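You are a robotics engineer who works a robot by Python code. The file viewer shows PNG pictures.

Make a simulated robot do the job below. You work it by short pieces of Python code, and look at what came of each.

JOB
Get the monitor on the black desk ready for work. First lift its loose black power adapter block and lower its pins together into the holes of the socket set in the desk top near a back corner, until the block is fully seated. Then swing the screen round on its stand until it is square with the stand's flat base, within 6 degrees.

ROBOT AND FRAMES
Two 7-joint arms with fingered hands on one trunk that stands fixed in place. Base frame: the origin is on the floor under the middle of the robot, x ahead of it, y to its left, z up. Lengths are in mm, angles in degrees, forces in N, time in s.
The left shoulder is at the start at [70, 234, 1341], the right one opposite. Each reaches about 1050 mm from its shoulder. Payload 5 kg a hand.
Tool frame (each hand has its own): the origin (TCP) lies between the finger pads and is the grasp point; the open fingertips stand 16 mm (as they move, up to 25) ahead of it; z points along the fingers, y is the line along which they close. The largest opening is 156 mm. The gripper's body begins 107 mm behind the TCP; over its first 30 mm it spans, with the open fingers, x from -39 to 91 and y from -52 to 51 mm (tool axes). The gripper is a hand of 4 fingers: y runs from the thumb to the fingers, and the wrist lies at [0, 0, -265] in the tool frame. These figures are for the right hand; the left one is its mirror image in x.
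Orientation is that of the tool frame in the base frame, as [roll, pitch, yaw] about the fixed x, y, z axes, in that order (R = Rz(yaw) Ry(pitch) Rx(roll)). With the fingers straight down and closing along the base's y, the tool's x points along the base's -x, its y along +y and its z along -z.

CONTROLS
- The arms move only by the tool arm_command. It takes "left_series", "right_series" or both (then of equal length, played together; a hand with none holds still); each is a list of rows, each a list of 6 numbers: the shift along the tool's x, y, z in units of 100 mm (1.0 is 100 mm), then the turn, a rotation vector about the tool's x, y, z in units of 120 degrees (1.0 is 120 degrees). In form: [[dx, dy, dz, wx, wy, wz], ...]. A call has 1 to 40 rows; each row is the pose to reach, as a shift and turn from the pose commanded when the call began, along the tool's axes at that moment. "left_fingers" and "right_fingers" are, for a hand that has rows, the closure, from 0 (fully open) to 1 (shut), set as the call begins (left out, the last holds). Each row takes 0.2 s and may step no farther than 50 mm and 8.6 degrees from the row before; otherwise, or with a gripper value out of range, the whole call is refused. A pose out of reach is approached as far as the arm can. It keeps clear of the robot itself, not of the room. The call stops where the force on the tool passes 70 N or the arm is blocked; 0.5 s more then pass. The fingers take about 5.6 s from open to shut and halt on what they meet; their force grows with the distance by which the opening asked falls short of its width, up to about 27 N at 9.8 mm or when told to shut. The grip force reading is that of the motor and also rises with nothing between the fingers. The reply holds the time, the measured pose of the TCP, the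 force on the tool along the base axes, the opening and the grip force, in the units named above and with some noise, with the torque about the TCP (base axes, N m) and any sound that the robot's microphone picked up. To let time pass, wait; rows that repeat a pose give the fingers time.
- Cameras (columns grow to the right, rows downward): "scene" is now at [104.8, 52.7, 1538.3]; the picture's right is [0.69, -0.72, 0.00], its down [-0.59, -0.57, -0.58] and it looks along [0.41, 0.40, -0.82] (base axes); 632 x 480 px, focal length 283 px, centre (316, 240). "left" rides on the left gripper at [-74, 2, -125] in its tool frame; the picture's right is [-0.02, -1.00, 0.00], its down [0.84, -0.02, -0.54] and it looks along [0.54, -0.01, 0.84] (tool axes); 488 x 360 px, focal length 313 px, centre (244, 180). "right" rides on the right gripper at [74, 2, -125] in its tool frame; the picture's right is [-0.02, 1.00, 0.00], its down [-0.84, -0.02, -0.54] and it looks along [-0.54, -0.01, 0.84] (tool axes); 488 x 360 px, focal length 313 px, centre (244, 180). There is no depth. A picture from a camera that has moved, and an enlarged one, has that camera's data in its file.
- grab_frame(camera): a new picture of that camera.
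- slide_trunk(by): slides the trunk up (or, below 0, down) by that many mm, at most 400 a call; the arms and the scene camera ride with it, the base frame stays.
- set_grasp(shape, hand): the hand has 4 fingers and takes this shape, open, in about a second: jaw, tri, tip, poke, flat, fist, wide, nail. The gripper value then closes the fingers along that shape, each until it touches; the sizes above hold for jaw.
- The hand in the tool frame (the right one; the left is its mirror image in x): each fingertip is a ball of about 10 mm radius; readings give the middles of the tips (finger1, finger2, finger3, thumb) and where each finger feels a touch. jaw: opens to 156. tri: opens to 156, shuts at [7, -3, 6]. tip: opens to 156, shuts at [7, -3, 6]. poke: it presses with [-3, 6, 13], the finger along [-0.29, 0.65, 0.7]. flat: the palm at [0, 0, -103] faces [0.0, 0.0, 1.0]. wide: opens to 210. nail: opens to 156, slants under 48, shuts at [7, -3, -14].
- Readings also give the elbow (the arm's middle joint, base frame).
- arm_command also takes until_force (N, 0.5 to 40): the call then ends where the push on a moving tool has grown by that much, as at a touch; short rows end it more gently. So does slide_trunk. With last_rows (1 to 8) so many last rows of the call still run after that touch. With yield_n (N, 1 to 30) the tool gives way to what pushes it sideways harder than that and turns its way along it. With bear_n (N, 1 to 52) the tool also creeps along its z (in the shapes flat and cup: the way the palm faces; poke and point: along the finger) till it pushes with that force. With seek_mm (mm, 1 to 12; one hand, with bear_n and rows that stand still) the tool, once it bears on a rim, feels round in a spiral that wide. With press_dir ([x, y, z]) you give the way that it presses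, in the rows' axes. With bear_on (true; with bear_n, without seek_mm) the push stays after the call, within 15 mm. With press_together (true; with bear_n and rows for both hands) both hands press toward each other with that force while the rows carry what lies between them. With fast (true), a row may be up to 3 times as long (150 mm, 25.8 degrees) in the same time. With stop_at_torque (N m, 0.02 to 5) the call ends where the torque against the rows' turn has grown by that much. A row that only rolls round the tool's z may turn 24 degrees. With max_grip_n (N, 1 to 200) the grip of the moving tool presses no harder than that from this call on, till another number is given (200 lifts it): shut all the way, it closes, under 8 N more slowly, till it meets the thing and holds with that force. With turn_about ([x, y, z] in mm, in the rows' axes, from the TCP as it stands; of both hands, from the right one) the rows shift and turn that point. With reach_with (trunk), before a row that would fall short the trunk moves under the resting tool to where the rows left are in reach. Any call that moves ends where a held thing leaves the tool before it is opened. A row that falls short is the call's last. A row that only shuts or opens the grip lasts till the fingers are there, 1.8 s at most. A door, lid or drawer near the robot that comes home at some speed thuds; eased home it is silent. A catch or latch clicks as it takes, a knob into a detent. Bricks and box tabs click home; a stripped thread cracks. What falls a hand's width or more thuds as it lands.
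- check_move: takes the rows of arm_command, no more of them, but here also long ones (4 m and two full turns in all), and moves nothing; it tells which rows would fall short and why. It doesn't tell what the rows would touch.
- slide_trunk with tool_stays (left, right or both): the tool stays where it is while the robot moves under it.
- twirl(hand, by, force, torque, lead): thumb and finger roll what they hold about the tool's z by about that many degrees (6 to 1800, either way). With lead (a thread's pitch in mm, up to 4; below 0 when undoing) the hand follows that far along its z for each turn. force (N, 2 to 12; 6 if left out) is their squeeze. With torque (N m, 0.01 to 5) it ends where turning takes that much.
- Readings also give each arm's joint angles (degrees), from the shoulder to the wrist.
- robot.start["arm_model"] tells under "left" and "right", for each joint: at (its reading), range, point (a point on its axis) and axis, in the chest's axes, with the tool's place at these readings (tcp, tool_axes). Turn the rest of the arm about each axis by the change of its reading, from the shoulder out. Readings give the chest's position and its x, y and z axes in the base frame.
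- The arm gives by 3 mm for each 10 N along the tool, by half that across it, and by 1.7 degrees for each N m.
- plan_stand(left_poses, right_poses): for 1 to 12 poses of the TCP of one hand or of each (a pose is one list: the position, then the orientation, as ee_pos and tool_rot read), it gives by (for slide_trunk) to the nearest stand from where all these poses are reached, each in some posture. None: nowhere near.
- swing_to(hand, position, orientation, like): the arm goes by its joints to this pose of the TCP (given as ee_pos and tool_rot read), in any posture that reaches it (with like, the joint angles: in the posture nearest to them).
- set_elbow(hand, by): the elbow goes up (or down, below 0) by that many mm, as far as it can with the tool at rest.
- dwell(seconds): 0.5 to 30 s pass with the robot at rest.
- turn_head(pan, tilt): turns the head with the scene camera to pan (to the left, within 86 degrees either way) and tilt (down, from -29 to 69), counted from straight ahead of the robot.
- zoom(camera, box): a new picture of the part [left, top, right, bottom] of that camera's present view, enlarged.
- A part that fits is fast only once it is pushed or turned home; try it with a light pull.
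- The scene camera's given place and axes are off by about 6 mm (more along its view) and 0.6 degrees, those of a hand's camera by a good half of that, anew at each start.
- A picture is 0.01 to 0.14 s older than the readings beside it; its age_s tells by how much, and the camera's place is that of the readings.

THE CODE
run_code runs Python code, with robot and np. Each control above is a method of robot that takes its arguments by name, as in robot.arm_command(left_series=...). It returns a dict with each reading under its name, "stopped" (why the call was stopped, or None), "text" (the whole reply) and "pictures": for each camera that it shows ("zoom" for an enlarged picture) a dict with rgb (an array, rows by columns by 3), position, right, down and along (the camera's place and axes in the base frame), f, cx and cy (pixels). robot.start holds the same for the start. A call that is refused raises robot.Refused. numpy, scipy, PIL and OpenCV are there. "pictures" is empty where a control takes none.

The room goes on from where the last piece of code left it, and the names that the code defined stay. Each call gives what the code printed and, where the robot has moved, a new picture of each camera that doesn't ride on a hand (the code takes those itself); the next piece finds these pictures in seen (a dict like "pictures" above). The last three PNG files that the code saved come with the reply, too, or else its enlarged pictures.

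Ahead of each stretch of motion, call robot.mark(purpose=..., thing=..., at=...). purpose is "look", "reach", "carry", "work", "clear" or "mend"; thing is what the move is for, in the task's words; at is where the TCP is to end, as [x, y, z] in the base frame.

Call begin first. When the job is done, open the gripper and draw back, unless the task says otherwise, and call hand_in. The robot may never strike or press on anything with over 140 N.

Request:
begin()

```text
The code runs in /workdir/runs/start0.
time_s: 0.0
left_ee_pos: [507.7, 538.2, 1113.0]
left_tool_rot: [-179.9, 0.0, 179.9]
left_contact_force: [0.4, 0.0, 0.7]
left_moment: [-0.02, -0.01, -0.01]
left_opening: 155.9
left_gripper_force: 0.0
left_shape: jaw
left_fingertips: [[-21.9, 87.8, 5.7], [22.2, 88.1, 6.3], [22.0, -89.0, 6.0], [-22.3, -88.2, 6.1]]
left_joint angles: [38.8, 94.2, -36.9, 94.1, -86.6, 91.8, -88.4]
left_elbow: [86.2, 584.6, 1360.6]
right_ee_pos: [571.0, 101.5, 1157.3]
right_tool_rot: [180.0, 0.0, 179.9]
right_contact_force: [0.4, 0.0, 0.2]
right_moment: [0.0, -0.01, 0.03]
right_opening: 155.9
right_gripper_force: 0.1
right_shape: jaw
right_fingertips: [[22.1, 87.0, 6.0], [-21.8, 86.4, 5.7], [-21.9, -86.3, 6.9], [21.5, -87.5, 6.1]]
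right_joint angles: [85.8, 13.0, -73.9, 78.2, -97.3, 104.0, 153.7]
right_elbow: [418.7, -282.9, 1322.4]
trunk travel left (down, up): [-727.0, 213.0]
chest position: [0.4, 0.2, 1341.7]
chest axes: [[1.0, -0.0002, -0.0002], [0.0002, 1.0, -0.0003], [0.0002, 0.0003, 1.0]]
head pan, tilt: [43.9, 54.9]
at 0 s; pictures: scene
```

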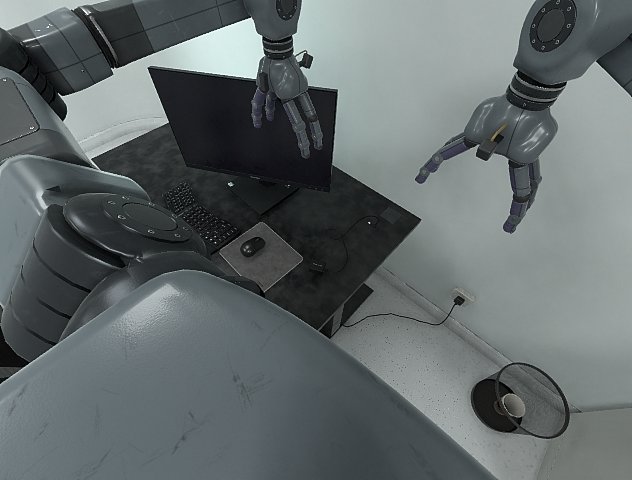

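```python
from PIL import Image
import cv2, json
print(robot.start.keys())
print(robot.start['text'])
print(robot.start['arm_model'])
def sv(p,name,gain=1.0,gamma=1.0,scale=1):
    a=p['rgb'].astype(float)/255
    a=np.clip(a*gain,0,1)**gamma
    im=Image.fromarray((a*255).astype(np.uint8))
    if scale!=1: im=im.resize((int(im.width*scale),int(im.height*scale)),Image.LANCZOS)
    im.save(name)
def meta(p): return {k:v for k,v in p.items() if k!='rgb'}
z1=robot.zoom(camera='scene',box=[280,180,440,300])['pictures']['zoom']
print(meta(z1), z1['rgb'].shape)
sv(z1,'z1.png',1.5,0.6)
l0=robot.grab_frame(camera='left')['pictures']['left']; sv(l0,'l0.png',1,0.7,2)
r0=robot.grab_frame(camera='right')['pictures']['right']; sv(r0,'r0.png',1,0.7,2)
print(meta(l0),meta(r0))
```

```text
dict_keys(['stopped', 'text', 'time_s', 'left_ee_pos', 'left_tool_rot', 'left_contact_force', 'left_moment', 'left_opening', 'left_gripper_force', 'left_shape', 'left_fingertips', 'left_joint angles', 'left_elbow', 'right_ee_pos', 'right_tool_rot', 'right_contact_force', 'right_moment', 'right_opening', 'right_gripper_force', 'right_shape', 'right_fingertips', 'right_joint angles', 'right_elbow', 'trunk travel left (down, up)', 'chest position', 'chest axes', 'head pan, tilt', 'pictures', 'arm_model'])
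time_s: 0.0
left_ee_pos: [507.7, 538.2, 1113.0]
left_tool_rot: [-179.9, 0.0, 179.9]
left_contact_force: [0.4, 0.0, 0.7]
left_moment: [-0.02, -0.01, -0.01]
left_opening: 155.9
left_gripper_force: 0.0
left_shape: jaw
left_fingertips: [[-21.9, 87.8, 5.7], [22.2, 88.1, 6.3], [22.0, -89.0, 6.0], [-22.3, -88.2, 6.1]]
left_joint angles: [38.8, 94.2, -36.9, 94.1, -86.6, 91.8, -88.4]
left_elbow: [86.2, 584.6, 1360.6]
right_ee_pos: [571.0, 101.5, 1157.3]
right_tool_rot: [180.0, 0.0, 179.9]
right_contact_force: [0.4, 0.0, 0.2]
right_moment: [0.0, -0.01, 0.03]
right_opening: 155.9
right_gripper_force: 0.1
right_shape: jaw
right_fingertips: [[22.1, 87.0, 6.0], [-21.8, 86.4, 5.7], [-21.9, -86.3, 6.9], [21.5, -87.5, 6.1]]
right_joint angles: [85.8, 13.0, -73.9, 78.2, -97.3, 104.0, 153.7]
right_elbow: [418.7, -282.9, 1322.4]
trunk travel left (down, up): [-727.0, 213.0]
chest position: [0.4, 0.2, 1341.7]
chest axes: [[1.0, -0.0002, -0.0002], [0.0002, 1.0, -0.0003], [0.0002, 0.0003, 1.0]]
head pan, tilt: [43.9, 54.9]
{'left': {'at': [38.85, 94.19, -36.89, 94.15, -86.61, 91.78, -88.39], 'range': [[-66.0, 170.0], [-23.0, 147.0], [-147.0, 147.0], [2.0, 144.0], [-164.0, 164.0], [-115.0, 115.0], [-172.0, 172.0]], 'point': [[69.8, 156.7, 0.1], [69.8, 233.3, 0.2], [65.0, 338.4, 6.2], [86.5, 585.1, 21.4], [222.5, 614.1, 27.6], [507.6, 538.1, 36.5], [507.7, 538.1, -18.5]], 'axis': [[0.0, -1.0, -0.0003], [0.7787, -0.0002, 0.6274], [0.0458, -0.9973, -0.0571], [0.0329, 0.0586, -0.9977], [-0.9991, 0.0284, -0.0313], [0.0284, 0.9996, 0.0004], [-0.0002, -0.0003, 1.0]], 'slides': [False, False, False, False, False, False, False], 'tcp': [507.7, 538.2, -228.1], 'tool_axes': [[-1.0, 0.0003, -0.0002], [0.0003, 1.0, 0.0003], [0.0002, 0.0003, -1.0]]}, 'right': {'at': [85.85, 13.04, -73.87, 78.16, -97.26, 103.96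, 153.68], 'range': [[-66.0, 170.0], [-23.0, 147.0], [-147.0, 147.0], [2.0, 144.0], [-164.0, 164.0], [-115.0, 115.0], [-172.0, 172.0]], 'point': [[69.8, -157.3, 0.1], [69.8, -233.9, 0.0], [172.2, -257.7, -7.4], [419.0, -282.5, -16.1], [506.9, -178.5, 12.5], [569.8, 101.5, 82.0], [569.8, 101.6, 27.0]], 'axis': [[0.0, -1.0, -0.0003], [-0.0723, 0.0003, -0.9974], [0.9717, -0.2256, -0.0705], [0.0069, -0.2709, 0.9626], [0.4306, 0.8696, 0.2417], [-0.8961, 0.4438, 0.0], [0.0002, 0.0003, -1.0]], 'slides': [False, False, False, False, False, False, False], 'tcp': [569.9, 101.6, -182.7], 'tool_axes': [[-1.0, 0.0004, -0.0002], [0.0004, 1.0, 0.0003], [0.0002, 0.0003, -1.0]]}}
{'position': array([ 104.8,   52.7, 1538.3]), 'right': array([ 6.931e-01, -7.208e-01,  1.000e-04]), 'down': array([-0.5895, -0.5669, -0.5754]), 'along': array([ 0.4148,  0.3987, -0.8179]), 'f': 1116.7, 'cx': 142.2, 'cy': 240.0, 'age_s': 0.02} (480, 632, 3)
{'position': array([ 581. ,  539.6, 1237.5]), 'right': array([ 2.450e-02, -9.997e-01,  7.000e-04]), 'down': array([-0.8384, -0.0202,  0.5446]), 'along': array([-0.5444, -0.0139, -0.8387]), 'f': 313.0, 'cx': 244.0, 'cy': 180.0, 'age_s': 0.05} {'position': array([ 498.9,  103.9, 1282.7]), 'right': array([2.520e-02, 9.997e-01, 6.000e-04]), 'down': array([ 0.8394, -0.0216,  0.5432]), 'along': array([ 0.543 , -0.0133, -0.8396]), 'f': 313.0, 'cx': 244.0, 'cy': 180.0, 'age_s': 0.037}
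at 0 s; pictures: z1.png, l0.png, r0.png
```

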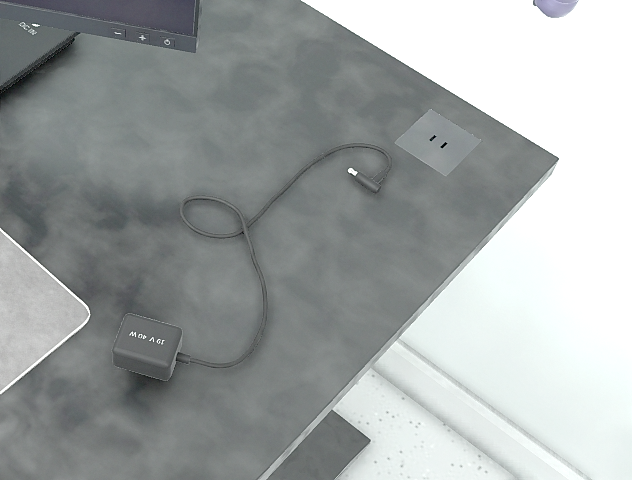

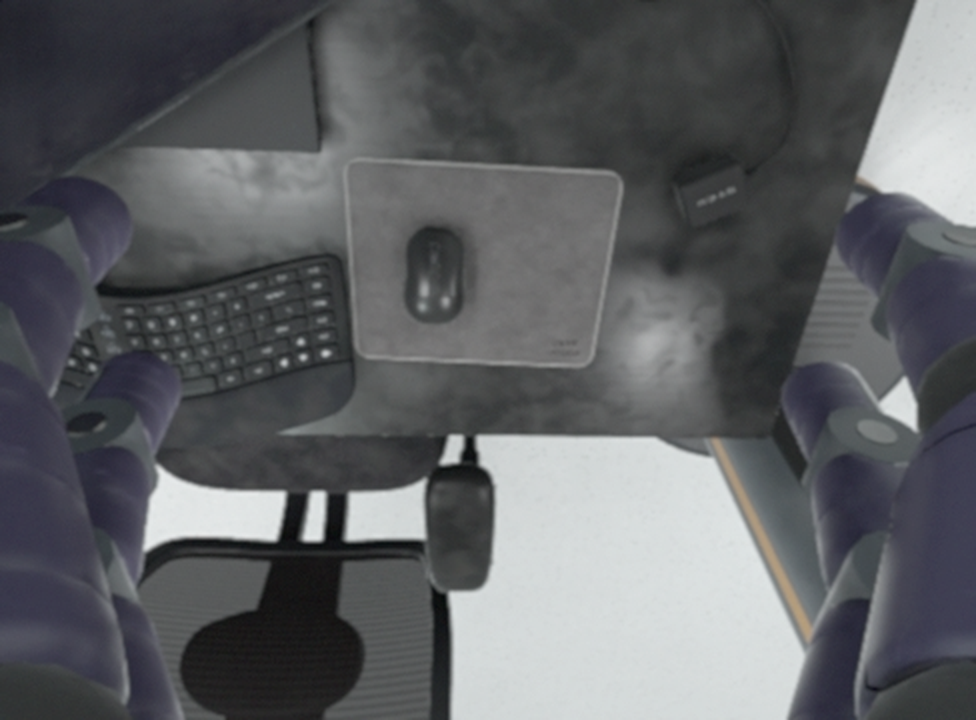

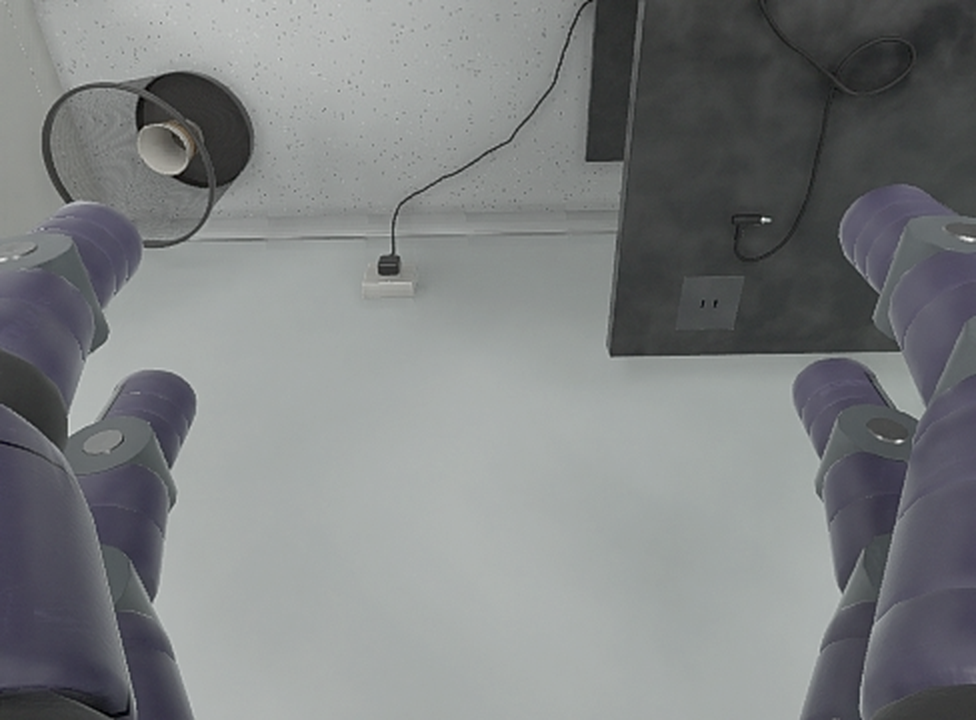

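```python
za=robot.zoom(camera='scene',box=[298,252,338,282])['pictures']['zoom']; sv(za,'za.png',2.5,0.7); print(meta(za))
zl=robot.zoom(camera='left',box=[315,68,395,128])['pictures']['zoom']; sv(zl,'zl.png',2,0.7,1.5); print(meta(zl),zl['rgb'].shape)
zs=robot.zoom(camera='scene',box=[371,201,411,231])['pictures']['zoom']; sv(zs,'zs.png',2,0.7); print(meta(zs))
```

```text
{'position': array([ 104.8,   52.7, 1538.3]), 'right': array([ 6.931e-01, -7.208e-01,  1.000e-04]), 'down': array([-0.5895, -0.5669, -0.5754]), 'along': array([ 0.4148,  0.3987, -0.8179]), 'f': 4466.8, 'cx': 284.4, 'cy': -186.6, 'age_s': 0.02}
{'position': array([ 581. ,  539.6, 1237.5]), 'right': array([ 2.450e-02, -9.997e-01,  7.000e-04]), 'down': array([-0.8384, -0.0202,  0.5446]), 'along': array([-0.5444, -0.0139, -0.8387]), 'f': 1878.0, 'cx': -422.0, 'cy': 672.0, 'age_s': 0.05} (360, 488, 3)
{'position': array([ 104.8,   52.7, 1538.3]), 'right': array([ 6.931e-01, -7.208e-01,  1.000e-04]), 'down': array([-0.5895, -0.5669, -0.5754]), 'along': array([ 0.4148,  0.3987, -0.8179]), 'f': 4466.8, 'cx': -869.0, 'cy': 619.2, 'age_s': 0.02}
at 0 s; pictures: za.png, zl.png, zs.png
```

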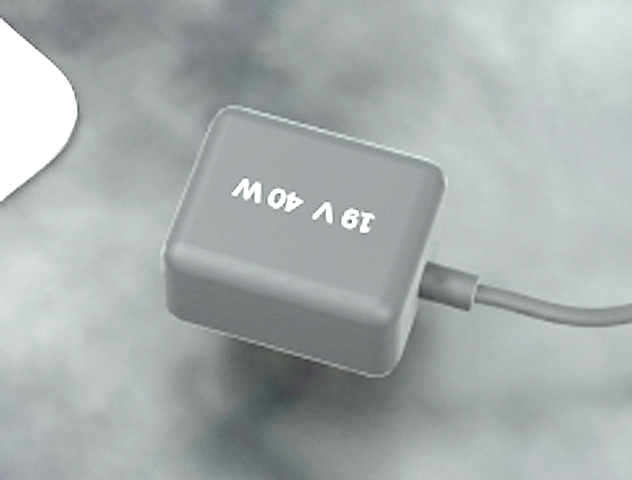

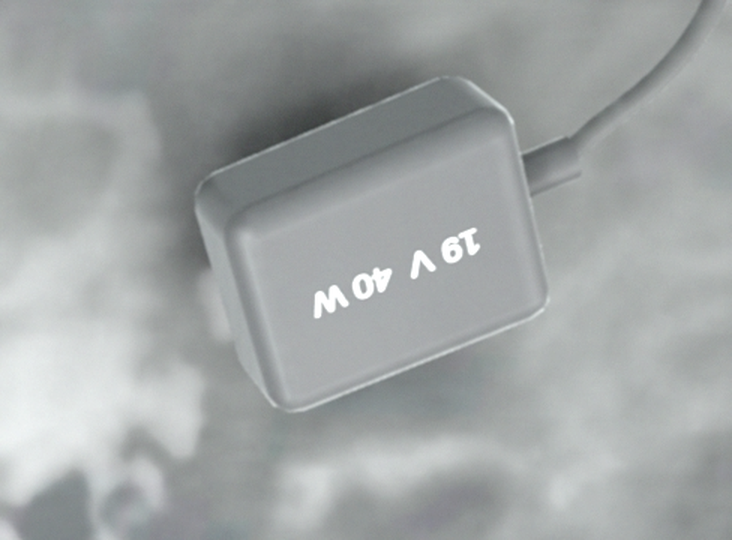

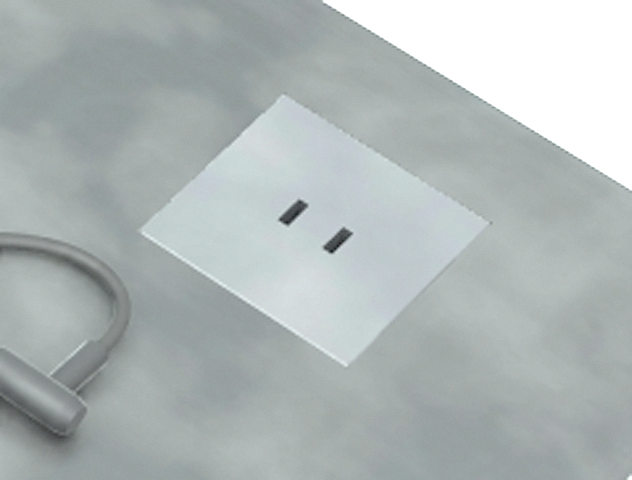

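```python
zr=robot.zoom(camera='right',box=[315,120,395,180])['pictures']['zoom']; sv(zr,'zr.png',2,0.7,1.5); print(meta(zr))
zm=robot.zoom(camera='scene',box=[130,55,350,225])['pictures']['zoom']; sv(zm,'zm.png',1.5,0.6,1.5); print(meta(zm))
zb=robot.zoom(camera='scene',box=[210,155,310,230])['pictures']['zoom']; sv(zb,'zb.png',2.5,0.6,1.5); print(meta(zb))
```

```text
{'position': array([ 498.9,  103.9, 1282.7]), 'right': array([2.520e-02, 9.997e-01, 6.000e-04]), 'down': array([ 0.8394, -0.0216,  0.5432]), 'along': array([ 0.543 , -0.0133, -0.8396]), 'f': 1878.0, 'cx': -422.0, 'cy': 360.0, 'age_s': 0.037}
{'position': array([ 104.8,   52.7, 1538.3]), 'right': array([ 6.931e-01, -7.208e-01,  1.000e-04]), 'down': array([-0.5895, -0.5669, -0.5754]), 'along': array([ 0.4148,  0.3987, -0.8179]), 'f': 798.2, 'cx': 530.6, 'cy': 522.4, 'age_s': 0.02}
{'position': array([ 104.8,   52.7, 1538.3]), 'right': array([ 6.931e-01, -7.208e-01,  1.000e-04]), 'down': array([-0.5895, -0.5669, -0.5754]), 'along': array([ 0.4148,  0.3987, -0.8179]), 'f': 1786.7, 'cx': 669.9, 'cy': 540.2, 'age_s': 0.02}
at 0 s; pictures: zr.png, zm.png, zb.png
```

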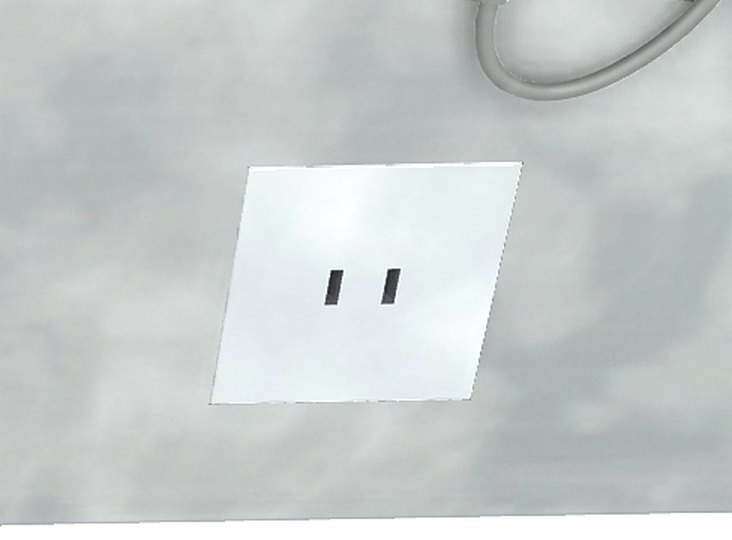

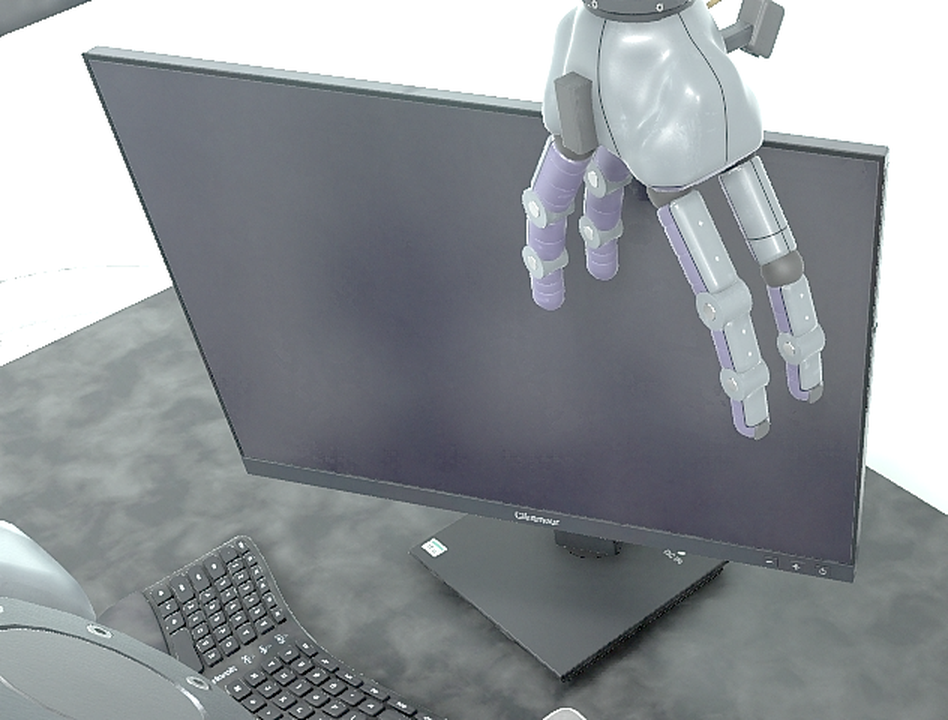

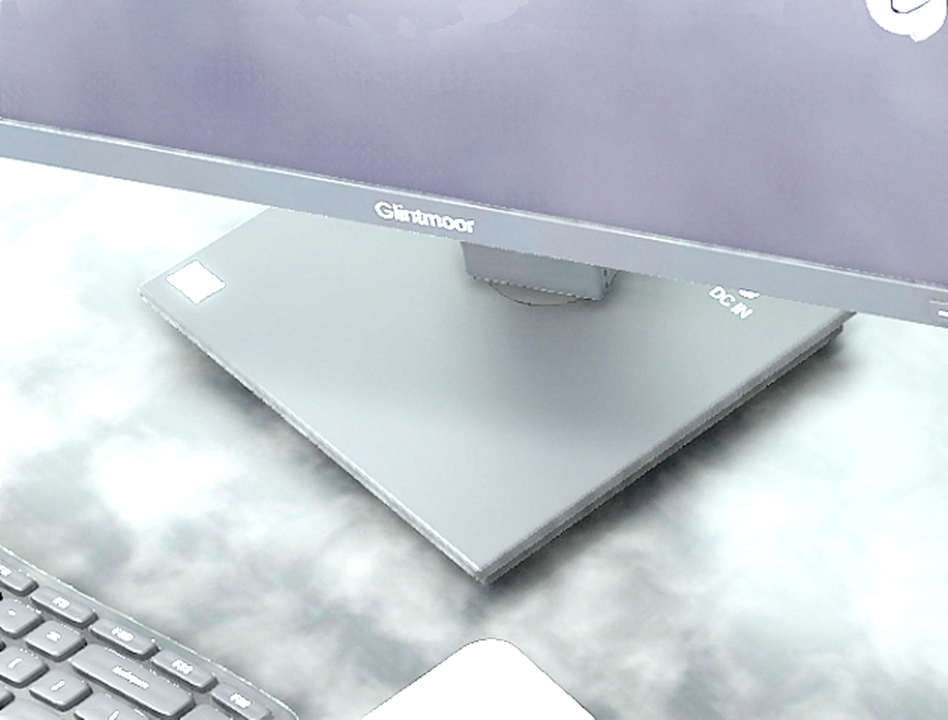

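```python
np.set_printoptions(precision=2,suppress=True,linewidth=160)
def ray(p,u,v,s=1):
    u=u/s; v=v/s
    d=np.array(p['along'])+np.array(p['right'])*(u-p['cx'])/p['f']+np.array(p['down'])*(v-p['cy'])/p['f']
    return np.array(p['position'],float), d/np.linalg.norm(d)
def tri(*rs):
    A=np.zeros((3,3));b=np.zeros(3)
    for o,d in rs:
        M=np.eye(3)-np.outer(d,d);A+=M;b+=M@o
    x=np.linalg.solve(A,b)
    return x,[round(float(np.linalg.norm(np.cross(x-o,d))),2) for o,d in rs]
def onz(r,z):
    o,d=r; return o+d*(z-o[2])/d[2]
def proj(p,X):
    X=np.array(X,float)-p['position']; a=X@p['along']
    return np.stack([p['cx']+p['f']*(X@p['right'])/a, p['cy']+p['f']*(X@p['down'])/a],-1)
S=[(283,95),(491,223),(346,366),(140,231),(293,212),(338,240)]
Rr=[(470,400),(210,404),(248,167),(523,162),(391,286),(334,287)]
for a,b in zip(S,Rr): print(tri(ray(zs,*a),ray(zr,*b,1.5)))
print('adapter')
for a,b in [((234,187),(316,305)),((374,221),(479,242)),((302,204),(400,273)),((476,293),(576,157))]:
    print(tri(ray(za,*a),ray(zl,*b,1.5)))
print('mousepad corner',tri(ray(z1,89,314),ray(l0,620,175,2)))
print('base corner',tri(ray(zb,483,577,1.5),ray(l0,320,151,2)))
print('desk corner',tri(ray(z1,559,158),ray(r0,611,356,2)))
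```

```text
(array([844.92, 362.55, 698.42]), [2.73, 2.73])
(array([840.24, 298.74, 705.09]), [3.24, 3.24])
(array([777.19, 297.84, 707.63]), [3.09, 3.09])
(array([778.72, 359.46, 705.49]), [2.4, 2.4])
(array([810.11, 336.07, 704.51]), [2.87, 2.87])
(array([809.16, 322.44, 706.02]), [2.94, 2.94])
adapter
(array([423.24, 372.75, 767.21]), [0.04, 0.04])
(array([435.76, 347.37, 768.44]), [0.86, 0.86])
(array([429.44, 359.93, 768.08]), [0.05, 0.05])
(array([445.39, 327.54, 751.49]), [0.52, 0.52])
mousepad corner (array([430.97, 427.94, 724.86]), [0.75, 0.75])
base corner (array([449.21, 666.35, 738.83]), [0.98, 0.98])
desk corner (array([864.06, 230.69, 716.05]), [3.52, 3.52])
at 0 s; pictures: none, as the robot has not moved
```

```python
from scipy.optimize import least_squares
from scipy.spatial.transform import Rotation as Rot
def mon_pts(p):
    cx,cy,cz,yaw,tilt,w,h=p
    R=Rot.from_euler('ZY',[yaw,tilt],degrees=True).as_matrix()
    c=np.array([cx,cy,cz])
    return [c+R@np.array([0,sy*w/2,sz*h]) for sy,sz in [(1,1),(-1,1),(-1,0),(1,0)]]
obs=np.array([(83,55),(887,156),(853,581),(247,472)])/1.5
def res(p):
    P=mon_pts(p)
    r=list((proj(zm,P)-obs).ravel())
    # bottom edge in the left camera
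    for uv in [(340,3),(110,150)]:
        o,d=ray(l0,*uv,2); n=np.cross(d,P[2]-P[3]); n/=np.linalg.norm(n); r.append((P[2]-o)@n)
    return r
s=least_squares(res,[500,780,820,30,0,540,320]); print(s.x,s.fun); print(np.array(mon_pts(s.x)))
for uv in [(138,291),(483,574),(856,313),(540,300),(465,277),(603,300)]: print('base',onz(ray(zb,*uv,1.5),738))
print('block top corners')
for uv in [(222,102),(450,164),(396,318),(160,256)]: print(onz(ray(za,*uv),765))
for uv in [(226,212),(510,104),(554,312),(276,420)]: print(onz(ray(zl,*uv,1.5),765))
print(robot.plan_stand(left_poses=[[430,360,760,180,0,116],[800,325,735,180,0,90]])['text'])
print(robot.plan_stand(left_poses=[[430,360,760,180,0,-64],[800,325,735,180,0,-90]])['text'])
print(robot.plan_stand(left_poses=[[430,360,760,180,0,206],[800,325,735,180,0,180]])['text'])
```

```text
[496.83 726.14 847.73  29.77   5.07 536.63 325.26] [ 0.21 -0.81 -0.55  0.66  0.62  0.11 -0.13 -0.03 -1.38  1.39]
[[ 388.56  973.32 1171.72]
 [ 655.01  507.52 1171.72]
 [ 630.06  493.24  847.73]
 [ 363.6   959.04  847.73]]
base [450.15 892.93 738.  ]
base [450.94 667.16 738.  ]
base [651.39 664.82 738.  ]
base [564.43 766.35 738.  ]
base [551.35 799.84 738.  ]
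base [582.84 747.21 738.  ]
block top corners
[436.73 389.25 765.  ]
[458.03 346.12 765.  ]
[424.95 330.04 765.  ]
[402.73 373.19 765.  ]
[438.15 390.55 765.  ]
[457.23 346.97 765.  ]
[422.23 330.7  765.  ]
[401.61 374.71 765.  ]
by: -300.0
by: -300.0
by: -300.0
at 0 s; pictures: scene
```

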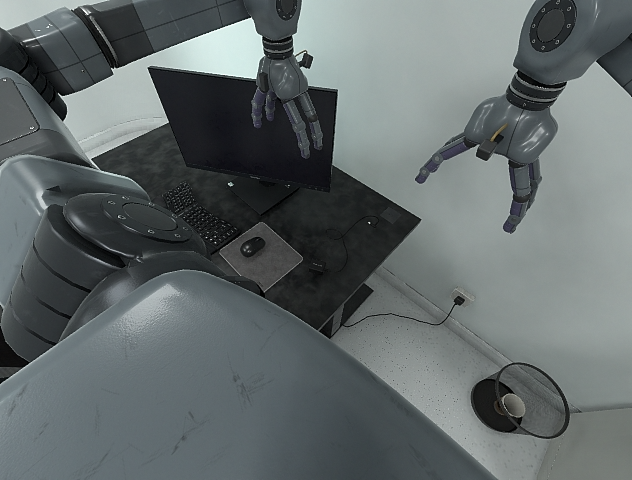

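```python
def Z(cam,box): return robot.zoom(camera=cam,box=[float(b) for b in box])['pictures']['zoom']
def G(cam): return robot.grab_frame(camera=cam)['pictures'][cam]
def ZX(cam,X,w=80,base=None):
    p=base or G(cam); u,v=proj(p,X); H,W=p['rgb'].shape[:2]; h=w*H/W
    l=int(round(np.clip(u-w/2,0,W-w))); t=int(round(np.clip(v-h/2,0,H-h)))
    return Z(cam,[l,t,l+w,t+int(round(h))])
ref0={'left':[Z('left',[x,y,x+122,y+90]) for x in (60,160,260,340) for y in (0,70,140)],
      'scene':[Z('scene',[x,y,x+105,y+80]) for x in (140,230,320) for y in (60,130,190,250)],
      'right':[Z('right',[x,y,x+122,y+90]) for x in (280,360) for y in (0,50,100)]}
AM=robot.start['arm_model']
def fk(side,q,chest=np.zeros(3)):
    m=AM[side]; R=np.eye(3); t=np.zeros(3); pts=[]
    for i in range(7):
        p=np.array(m['point'][i]); a=np.array(m['axis'][i]); a=a/np.linalg.norm(a)
        pts.append(R@p+t+chest)
        Ri=Rot.from_rotvec(a*np.radians(q[i]-m['at'][i])).as_matrix()
        t=t+R@(p-Ri@p); R=R@Ri
    return R@np.array(m['tcp'])+t+chest, R@np.array(m['tool_axes']).T, np.array(pts)
def RPY(r): return Rot.from_euler('xyz',r,degrees=True).as_matrix()
def ik(side,P,R,q0,chest):
    lo,hi=np.array(AM[side]['range']).T
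    def f(q):
        p,r,_=fk(side,q,chest)
        return np.r_[p-P,Rot.from_matrix(r@R.T).as_rotvec()*300,(q-q0)*0.01]
    s=least_squares(f,np.clip(q0,lo+1e-3,hi-1e-3),bounds=(lo,hi)); return s.x,np.linalg.norm(s.fun[:6])
for y1,y2 in [(296,270),(116,90)]:
    q=np.array(robot.start['left_joint angles'])
    W=[(508,538,1113,180,1341),(430,360,1150,y1,1341),(430,360,850,y1,1041),(430,360,754,y1,1041),(800,325,770,y2,1041),(800,325,732,y2,1041)]
    for a,b in zip(W,W[1:]):
        for t in np.linspace(0,1,12)[1:]:
            w=np.array(a)*(1-t)+np.array(b)*t
            q,e=ik('left',w[:3],RPY([180,0,w[3]]),q,np.array([0,0,w[4]]))
        print(b,q,round(e,1),fk('left',q,np.array([0,0,w[4]]))[2][3])
def rows_for(P0,R0,poses):
    return [list(map(float,np.r_[R0.T@(np.array(P)-P0)/100, np.degrees(Rot.from_matrix(R0.T@R).as_rotvec())/120])) for P,R in poses]
def ease(n):
    t=np.arange(1,n+1)/n; return 0.5-0.5*np.cos(np.pi*t)
def line(P0,R0,P1,R1,n,via=None):
    rv=Rot.from_matrix(R0.T@R1).as_rotvec(); P0=np.array(P0,float);P1=np.array(P1,float); out=[]
    C=[P0]+[np.array(v,float) for v in (via or [])]+[P1]
    for t in ease(n):
        c=list(C)
        while len(c)>1: c=[a*(1-t)+b*t for a,b in zip(c,c[1:])]
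        out.append((c[0],R0@Rot.from_rotvec(rv*t).as_matrix()))
    return out
Pc=np.array(robot.start['left_ee_pos']); Rc=RPY(robot.start['left_tool_rot'])
poses=line(Pc,Rc,[430,360,1150],RPY([180,0,296]),23)
print(robot.check_move(left_series=rows_for(Pc,Rc,poses))['text'])
```

```text
(430, 360, 1150, 296, 1341) [ 39.75  98.02 -32.07 121.53 -80.58  93.51  53.1 ] 0.0 [  70.92  583.6  1383.42]
(430, 360, 850, 296, 1041) [ 39.75  98.02 -32.07 121.53 -80.58  93.51  53.1 ] 0.0 [  70.92  583.6  1083.42]
(430, 360, 754, 296, 1041) [ 34.13  97.98 -40.08 122.49 -87.44  81.67  53.48] 0.0 [  74.98  584.13 1078.41]
(800, 325, 770, 270, 1041) [  75.8    29.82  -51.2    39.63 -122.51   99.37    2.81] 0.0 [382.65 385.74 983.28]
(800, 325, 732, 270, 1041) [  73.1    29.56  -51.4    39.03 -122.61   96.24    2.59] 0.0 [380.24 384.24 968.32]
(430, 360, 1150, 116, 1341) [  42.75   97.35  -34.75  121.53  -81.07   94.15 -126.77] 0.0 [  71.7   584.1  1378.95]
(430, 360, 850, 116, 1041) [  42.75   97.35  -34.75  121.53  -81.07   94.15 -126.77] 0.0 [  71.7   584.1  1078.95]
(430, 360, 754, 116, 1041) [  36.97   97.53  -42.67  122.5   -87.83   82.18 -126.48] 0.0 [  74.68  584.48 1074.93]
(800, 325, 770, 90, 1041) [  89.77   34.85  -90.59   41.91  -90.11   88.66 -172.  ] 8.5 [ 376.83  407.04 1039.66]
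(800, 325, 732, 90, 1041) [  87.07   34.62  -91.24   41.6   -90.03   85.51 -172.  ] 9.1 [ 377.07  405.85 1024.79]
every row is in reach
left fingertips at the last pose, as now bent (base frame): [[342.0, 341.0, 1143.0], [361.0, 302.0, 1143.0], [519.0, 379.0, 1144.0], [500.0, 419.0, 1144.0]]
at 0 s; pictures: scene, 042_zoom.png, 043_zoom.png, 044_zoom.png
```

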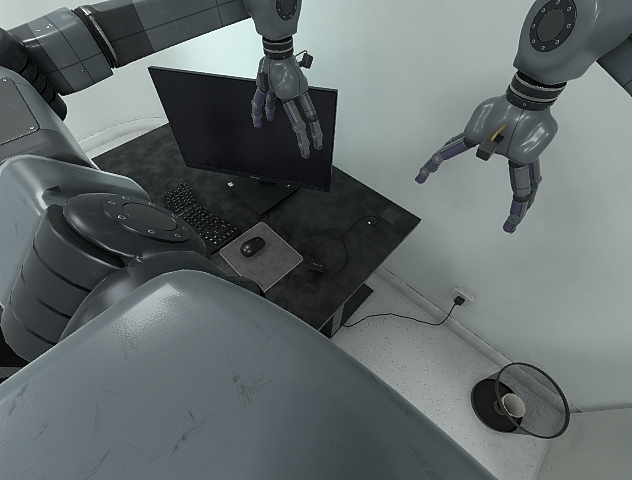

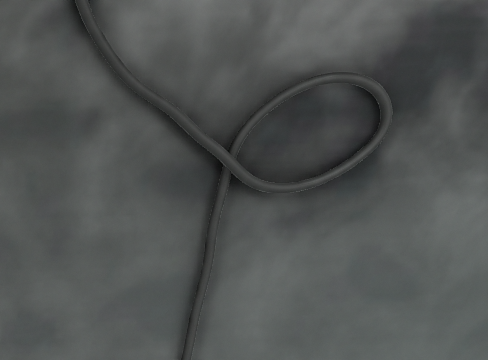

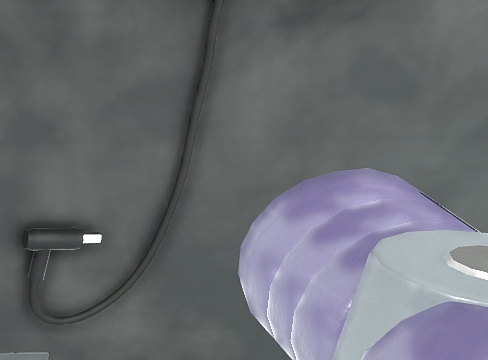

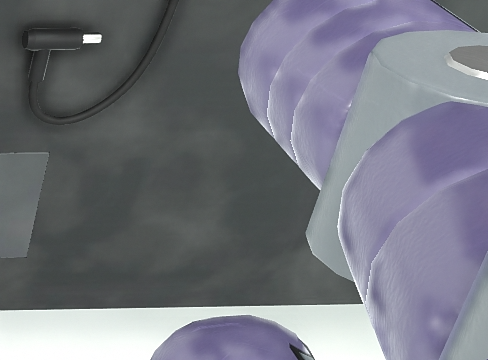

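```python
def brief(r,side='left'):
    for k,v in r.items():
        if k in('pictures','text'): continue
        if k.startswith('right' if side=='left' else 'left'): continue
        print(k,v)
def go(P1,R1,n,via=None,**kw):
    global Pc,Rc
    r=robot.arm_command(left_series=rows_for(Pc,Rc,line(Pc,Rc,P1,R1,n,via)),**kw)
    if r['stopped'] is None and 'bear_n' not in kw: Pc=np.array(P1,float);Rc=R1
    else: Pc=np.array(r['left_ee_pos']);Rc=RPY(r['left_tool_rot'])
    brief(r); return r
robot.mark(purpose='reach',thing='power adapter block',at=[430,360,754])
r=go([430,360,1150],RPY([180,0,296]),23,left_fingers=0.55)
r_a=r
l1=G('left'); sv(l1,'l1.png',1.3,0.7,2)
l1a=ZX('left',[430,360,760],80,l1); sv(l1a,'l1a.png',2,0.7,2)
```

```text
stopped None
time_s 4.9
left_ee_pos [430.1, 360.0, 1148.1]
left_tool_rot [-179.9, 0.3, -63.7]
left_contact_force [0.3, 0.0, 0.0]
left_moment [-0.01, 0.01, -0.02]
left_opening 69.6
left_gripper_force 0.1
left_shape jaw
left_fingertips [[-21.4, 44.1, 6.3], [22.3, 43.8, 6.0], [22.4, -43.9, 6.3], [-21.3, -43.8, 5.4]]
left_joint angles [37.5, 98.0, -29.9, 121.5, -80.7, 93.4, 53.6]
left_elbow [77.0, 580.2, 1385.2]
left joints allow a turn about the tool's z of [220.0, -120.0]
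trunk travel left (down, up) [-727.0, 213.0]
chest position [0.6, 0.1, 1341.7]
chest axes [[1.0, 0.0, -0.0003], [0.0, 1.0, -0.0002], [0.0003, 0.0002, 1.0]]
head pan, tilt [43.9, 54.9]
at 5 s; pictures: scene, l1.png, l1a.png
```

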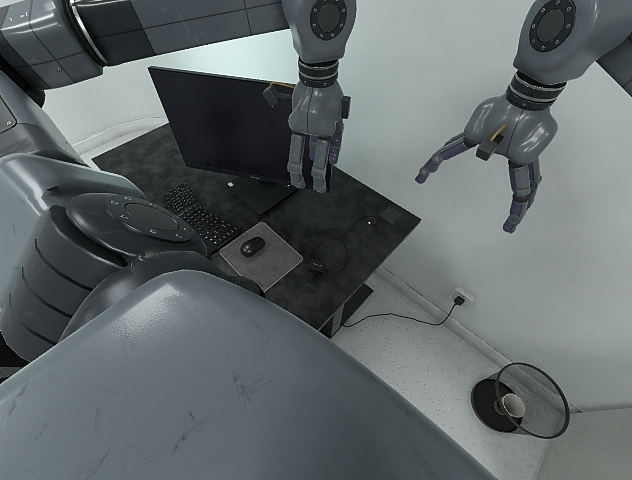

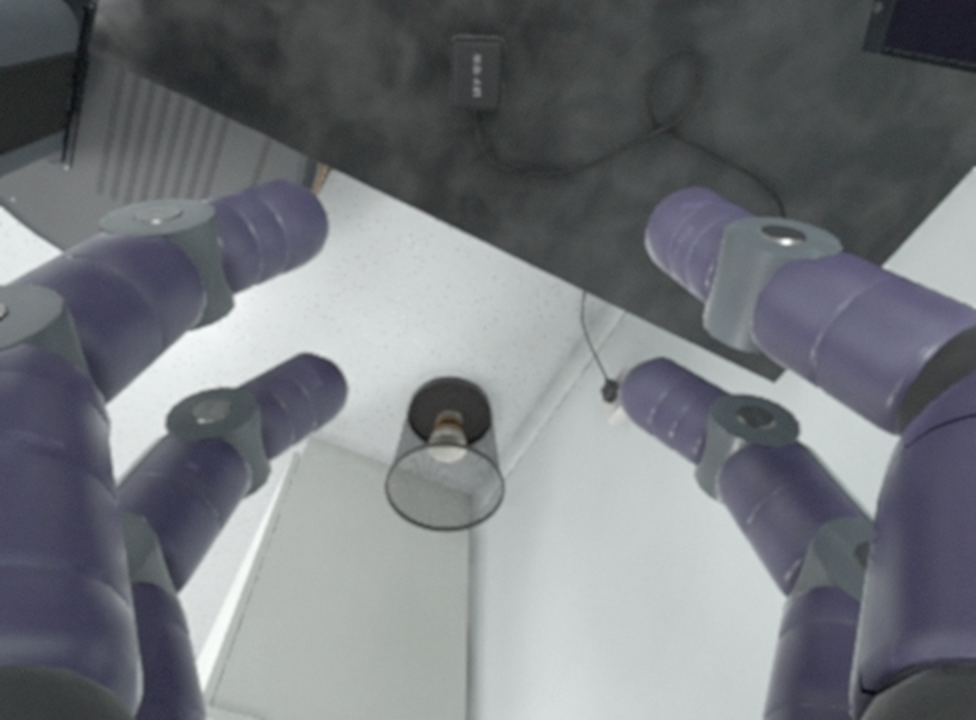

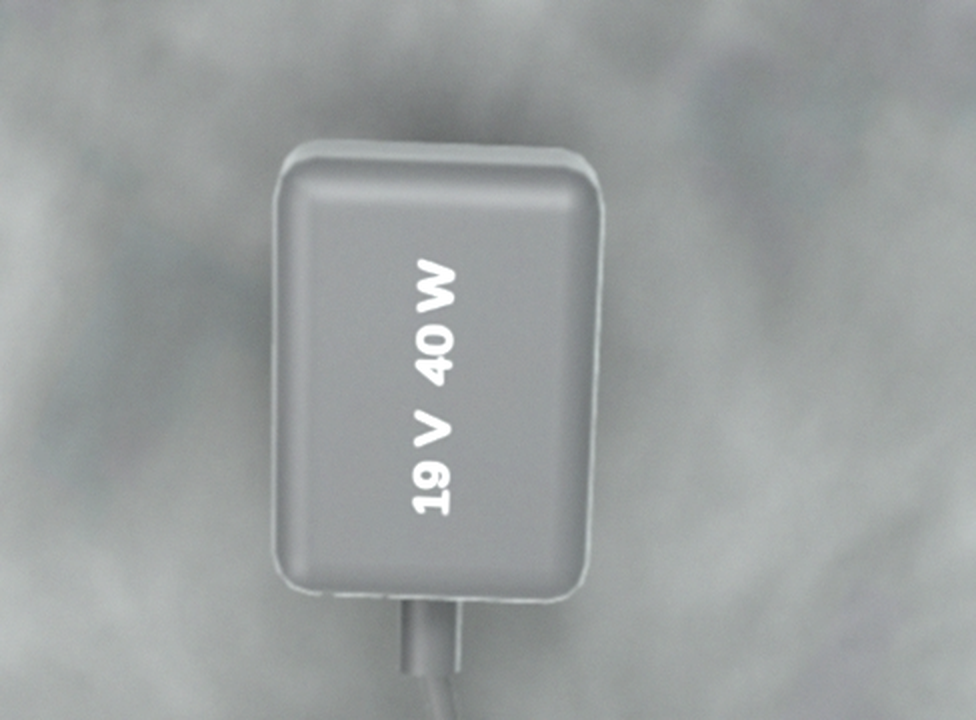

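```python
s1=G('scene'); s1h=ZX('scene',[430,360,1160],80,s1)
r=robot.slide_trunk(by=-300); brief(r); r_b=r
Pc=Pc+[0,0,-300]
l2=G('left'); sv(l2,'l2.png',1.3,0.7,2)
l2a=ZX('left',[430,360,760],122,l2); sv(l2a,'l2a.png',2,0.7,2)
s2=G('scene'); s2a=ZX('scene',[430,360,745],60,s2); sv(s2a,'s2a.png',2.5,0.7,1.5)
```

```text
stopped None
time_s 9.7
left_ee_pos [430.8, 359.7, 849.9]
left_tool_rot [-179.9, 0.2, -63.7]
left_contact_force [-0.1, -0.8, -0.4]
left_moment [0.03, -0.04, 0.0]
left_opening 69.6
left_gripper_force 0.0
left_shape jaw
left_fingertips [[-21.4, 44.1, 6.3], [22.3, 43.8, 6.0], [22.4, -43.9, 6.3], [-21.3, -43.8, 5.4]]
left_joint angles [39.2, 97.6, -31.4, 121.5, -80.9, 93.9, 53.6]
left_elbow [71.6, 583.5, 1080.6]
trunk travel left (down, up) [-427.0, 513.0]
chest position [-0.1, 0.9, 1041.6]
chest axes [[1.0, 0.0, 0.0], [0.0, 1.0, -0.0001], [0.0, 0.0001, 1.0]]
head pan, tilt [43.9, 54.9]
at 10 s; pictures: scene, l2.png, l2a.png, s2a.png
```

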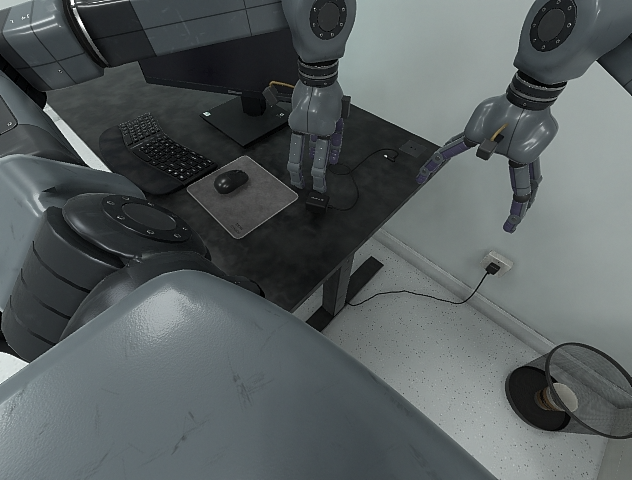

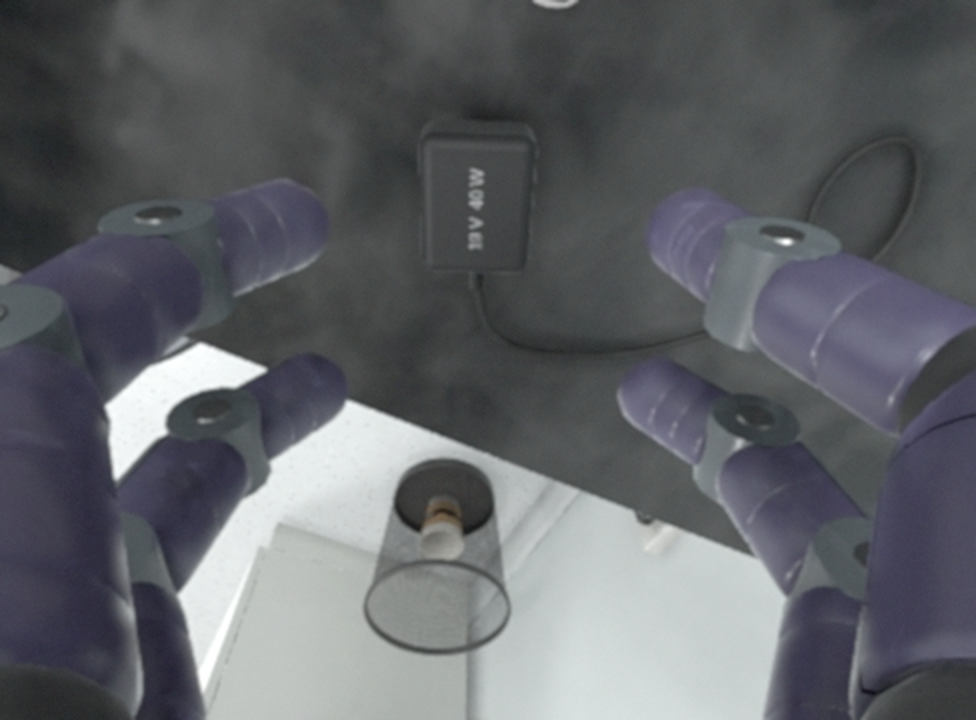

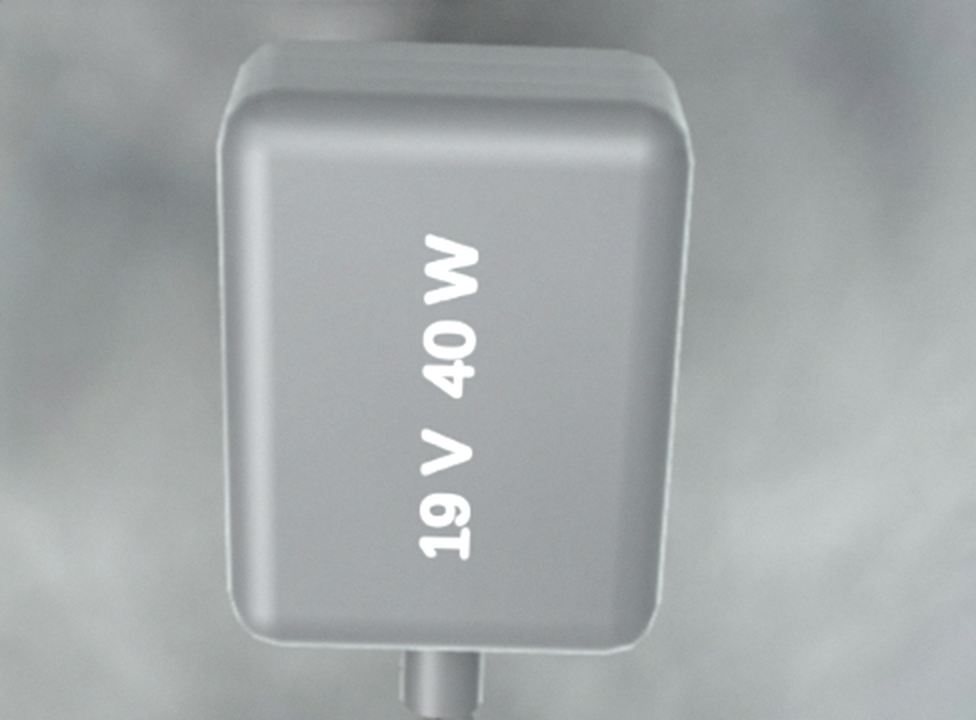

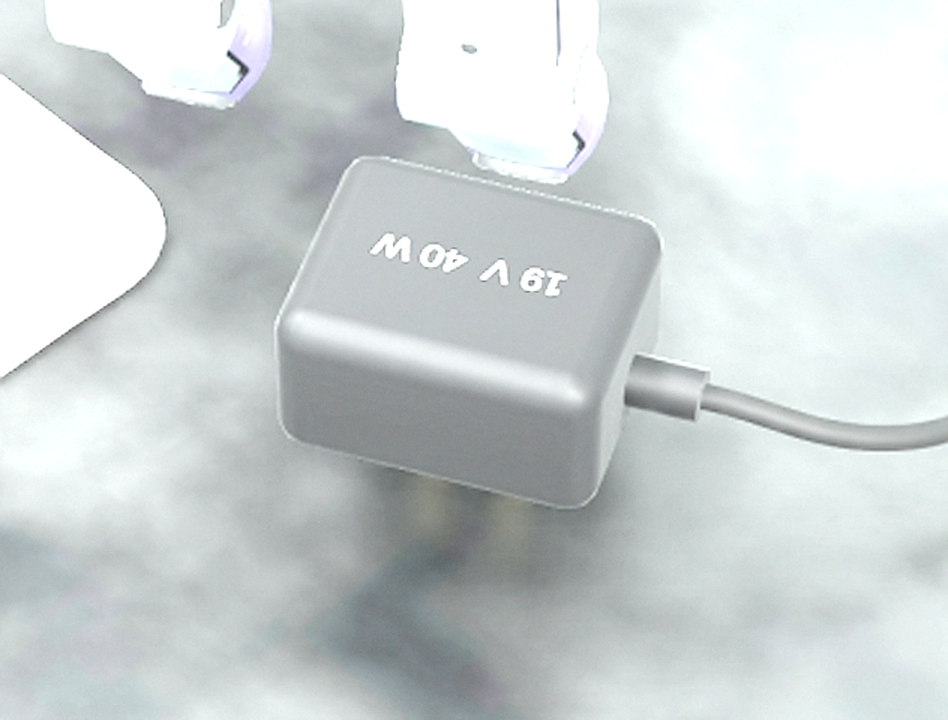

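```python
s2s=ZX('scene',[800,325,715],50,s2); sv(s2s,'s2s.png',2,0.7,1.5)
r2=G('right'); sv(r2,'r2.png',1.3,0.7,2)
s2m=Z('scene',[130,0,330,150]); sv(s2m,'s2m.png',2,0.6,1.5)
```

```text
at 10 s; pictures: s2s.png, r2.png, s2m.png
```

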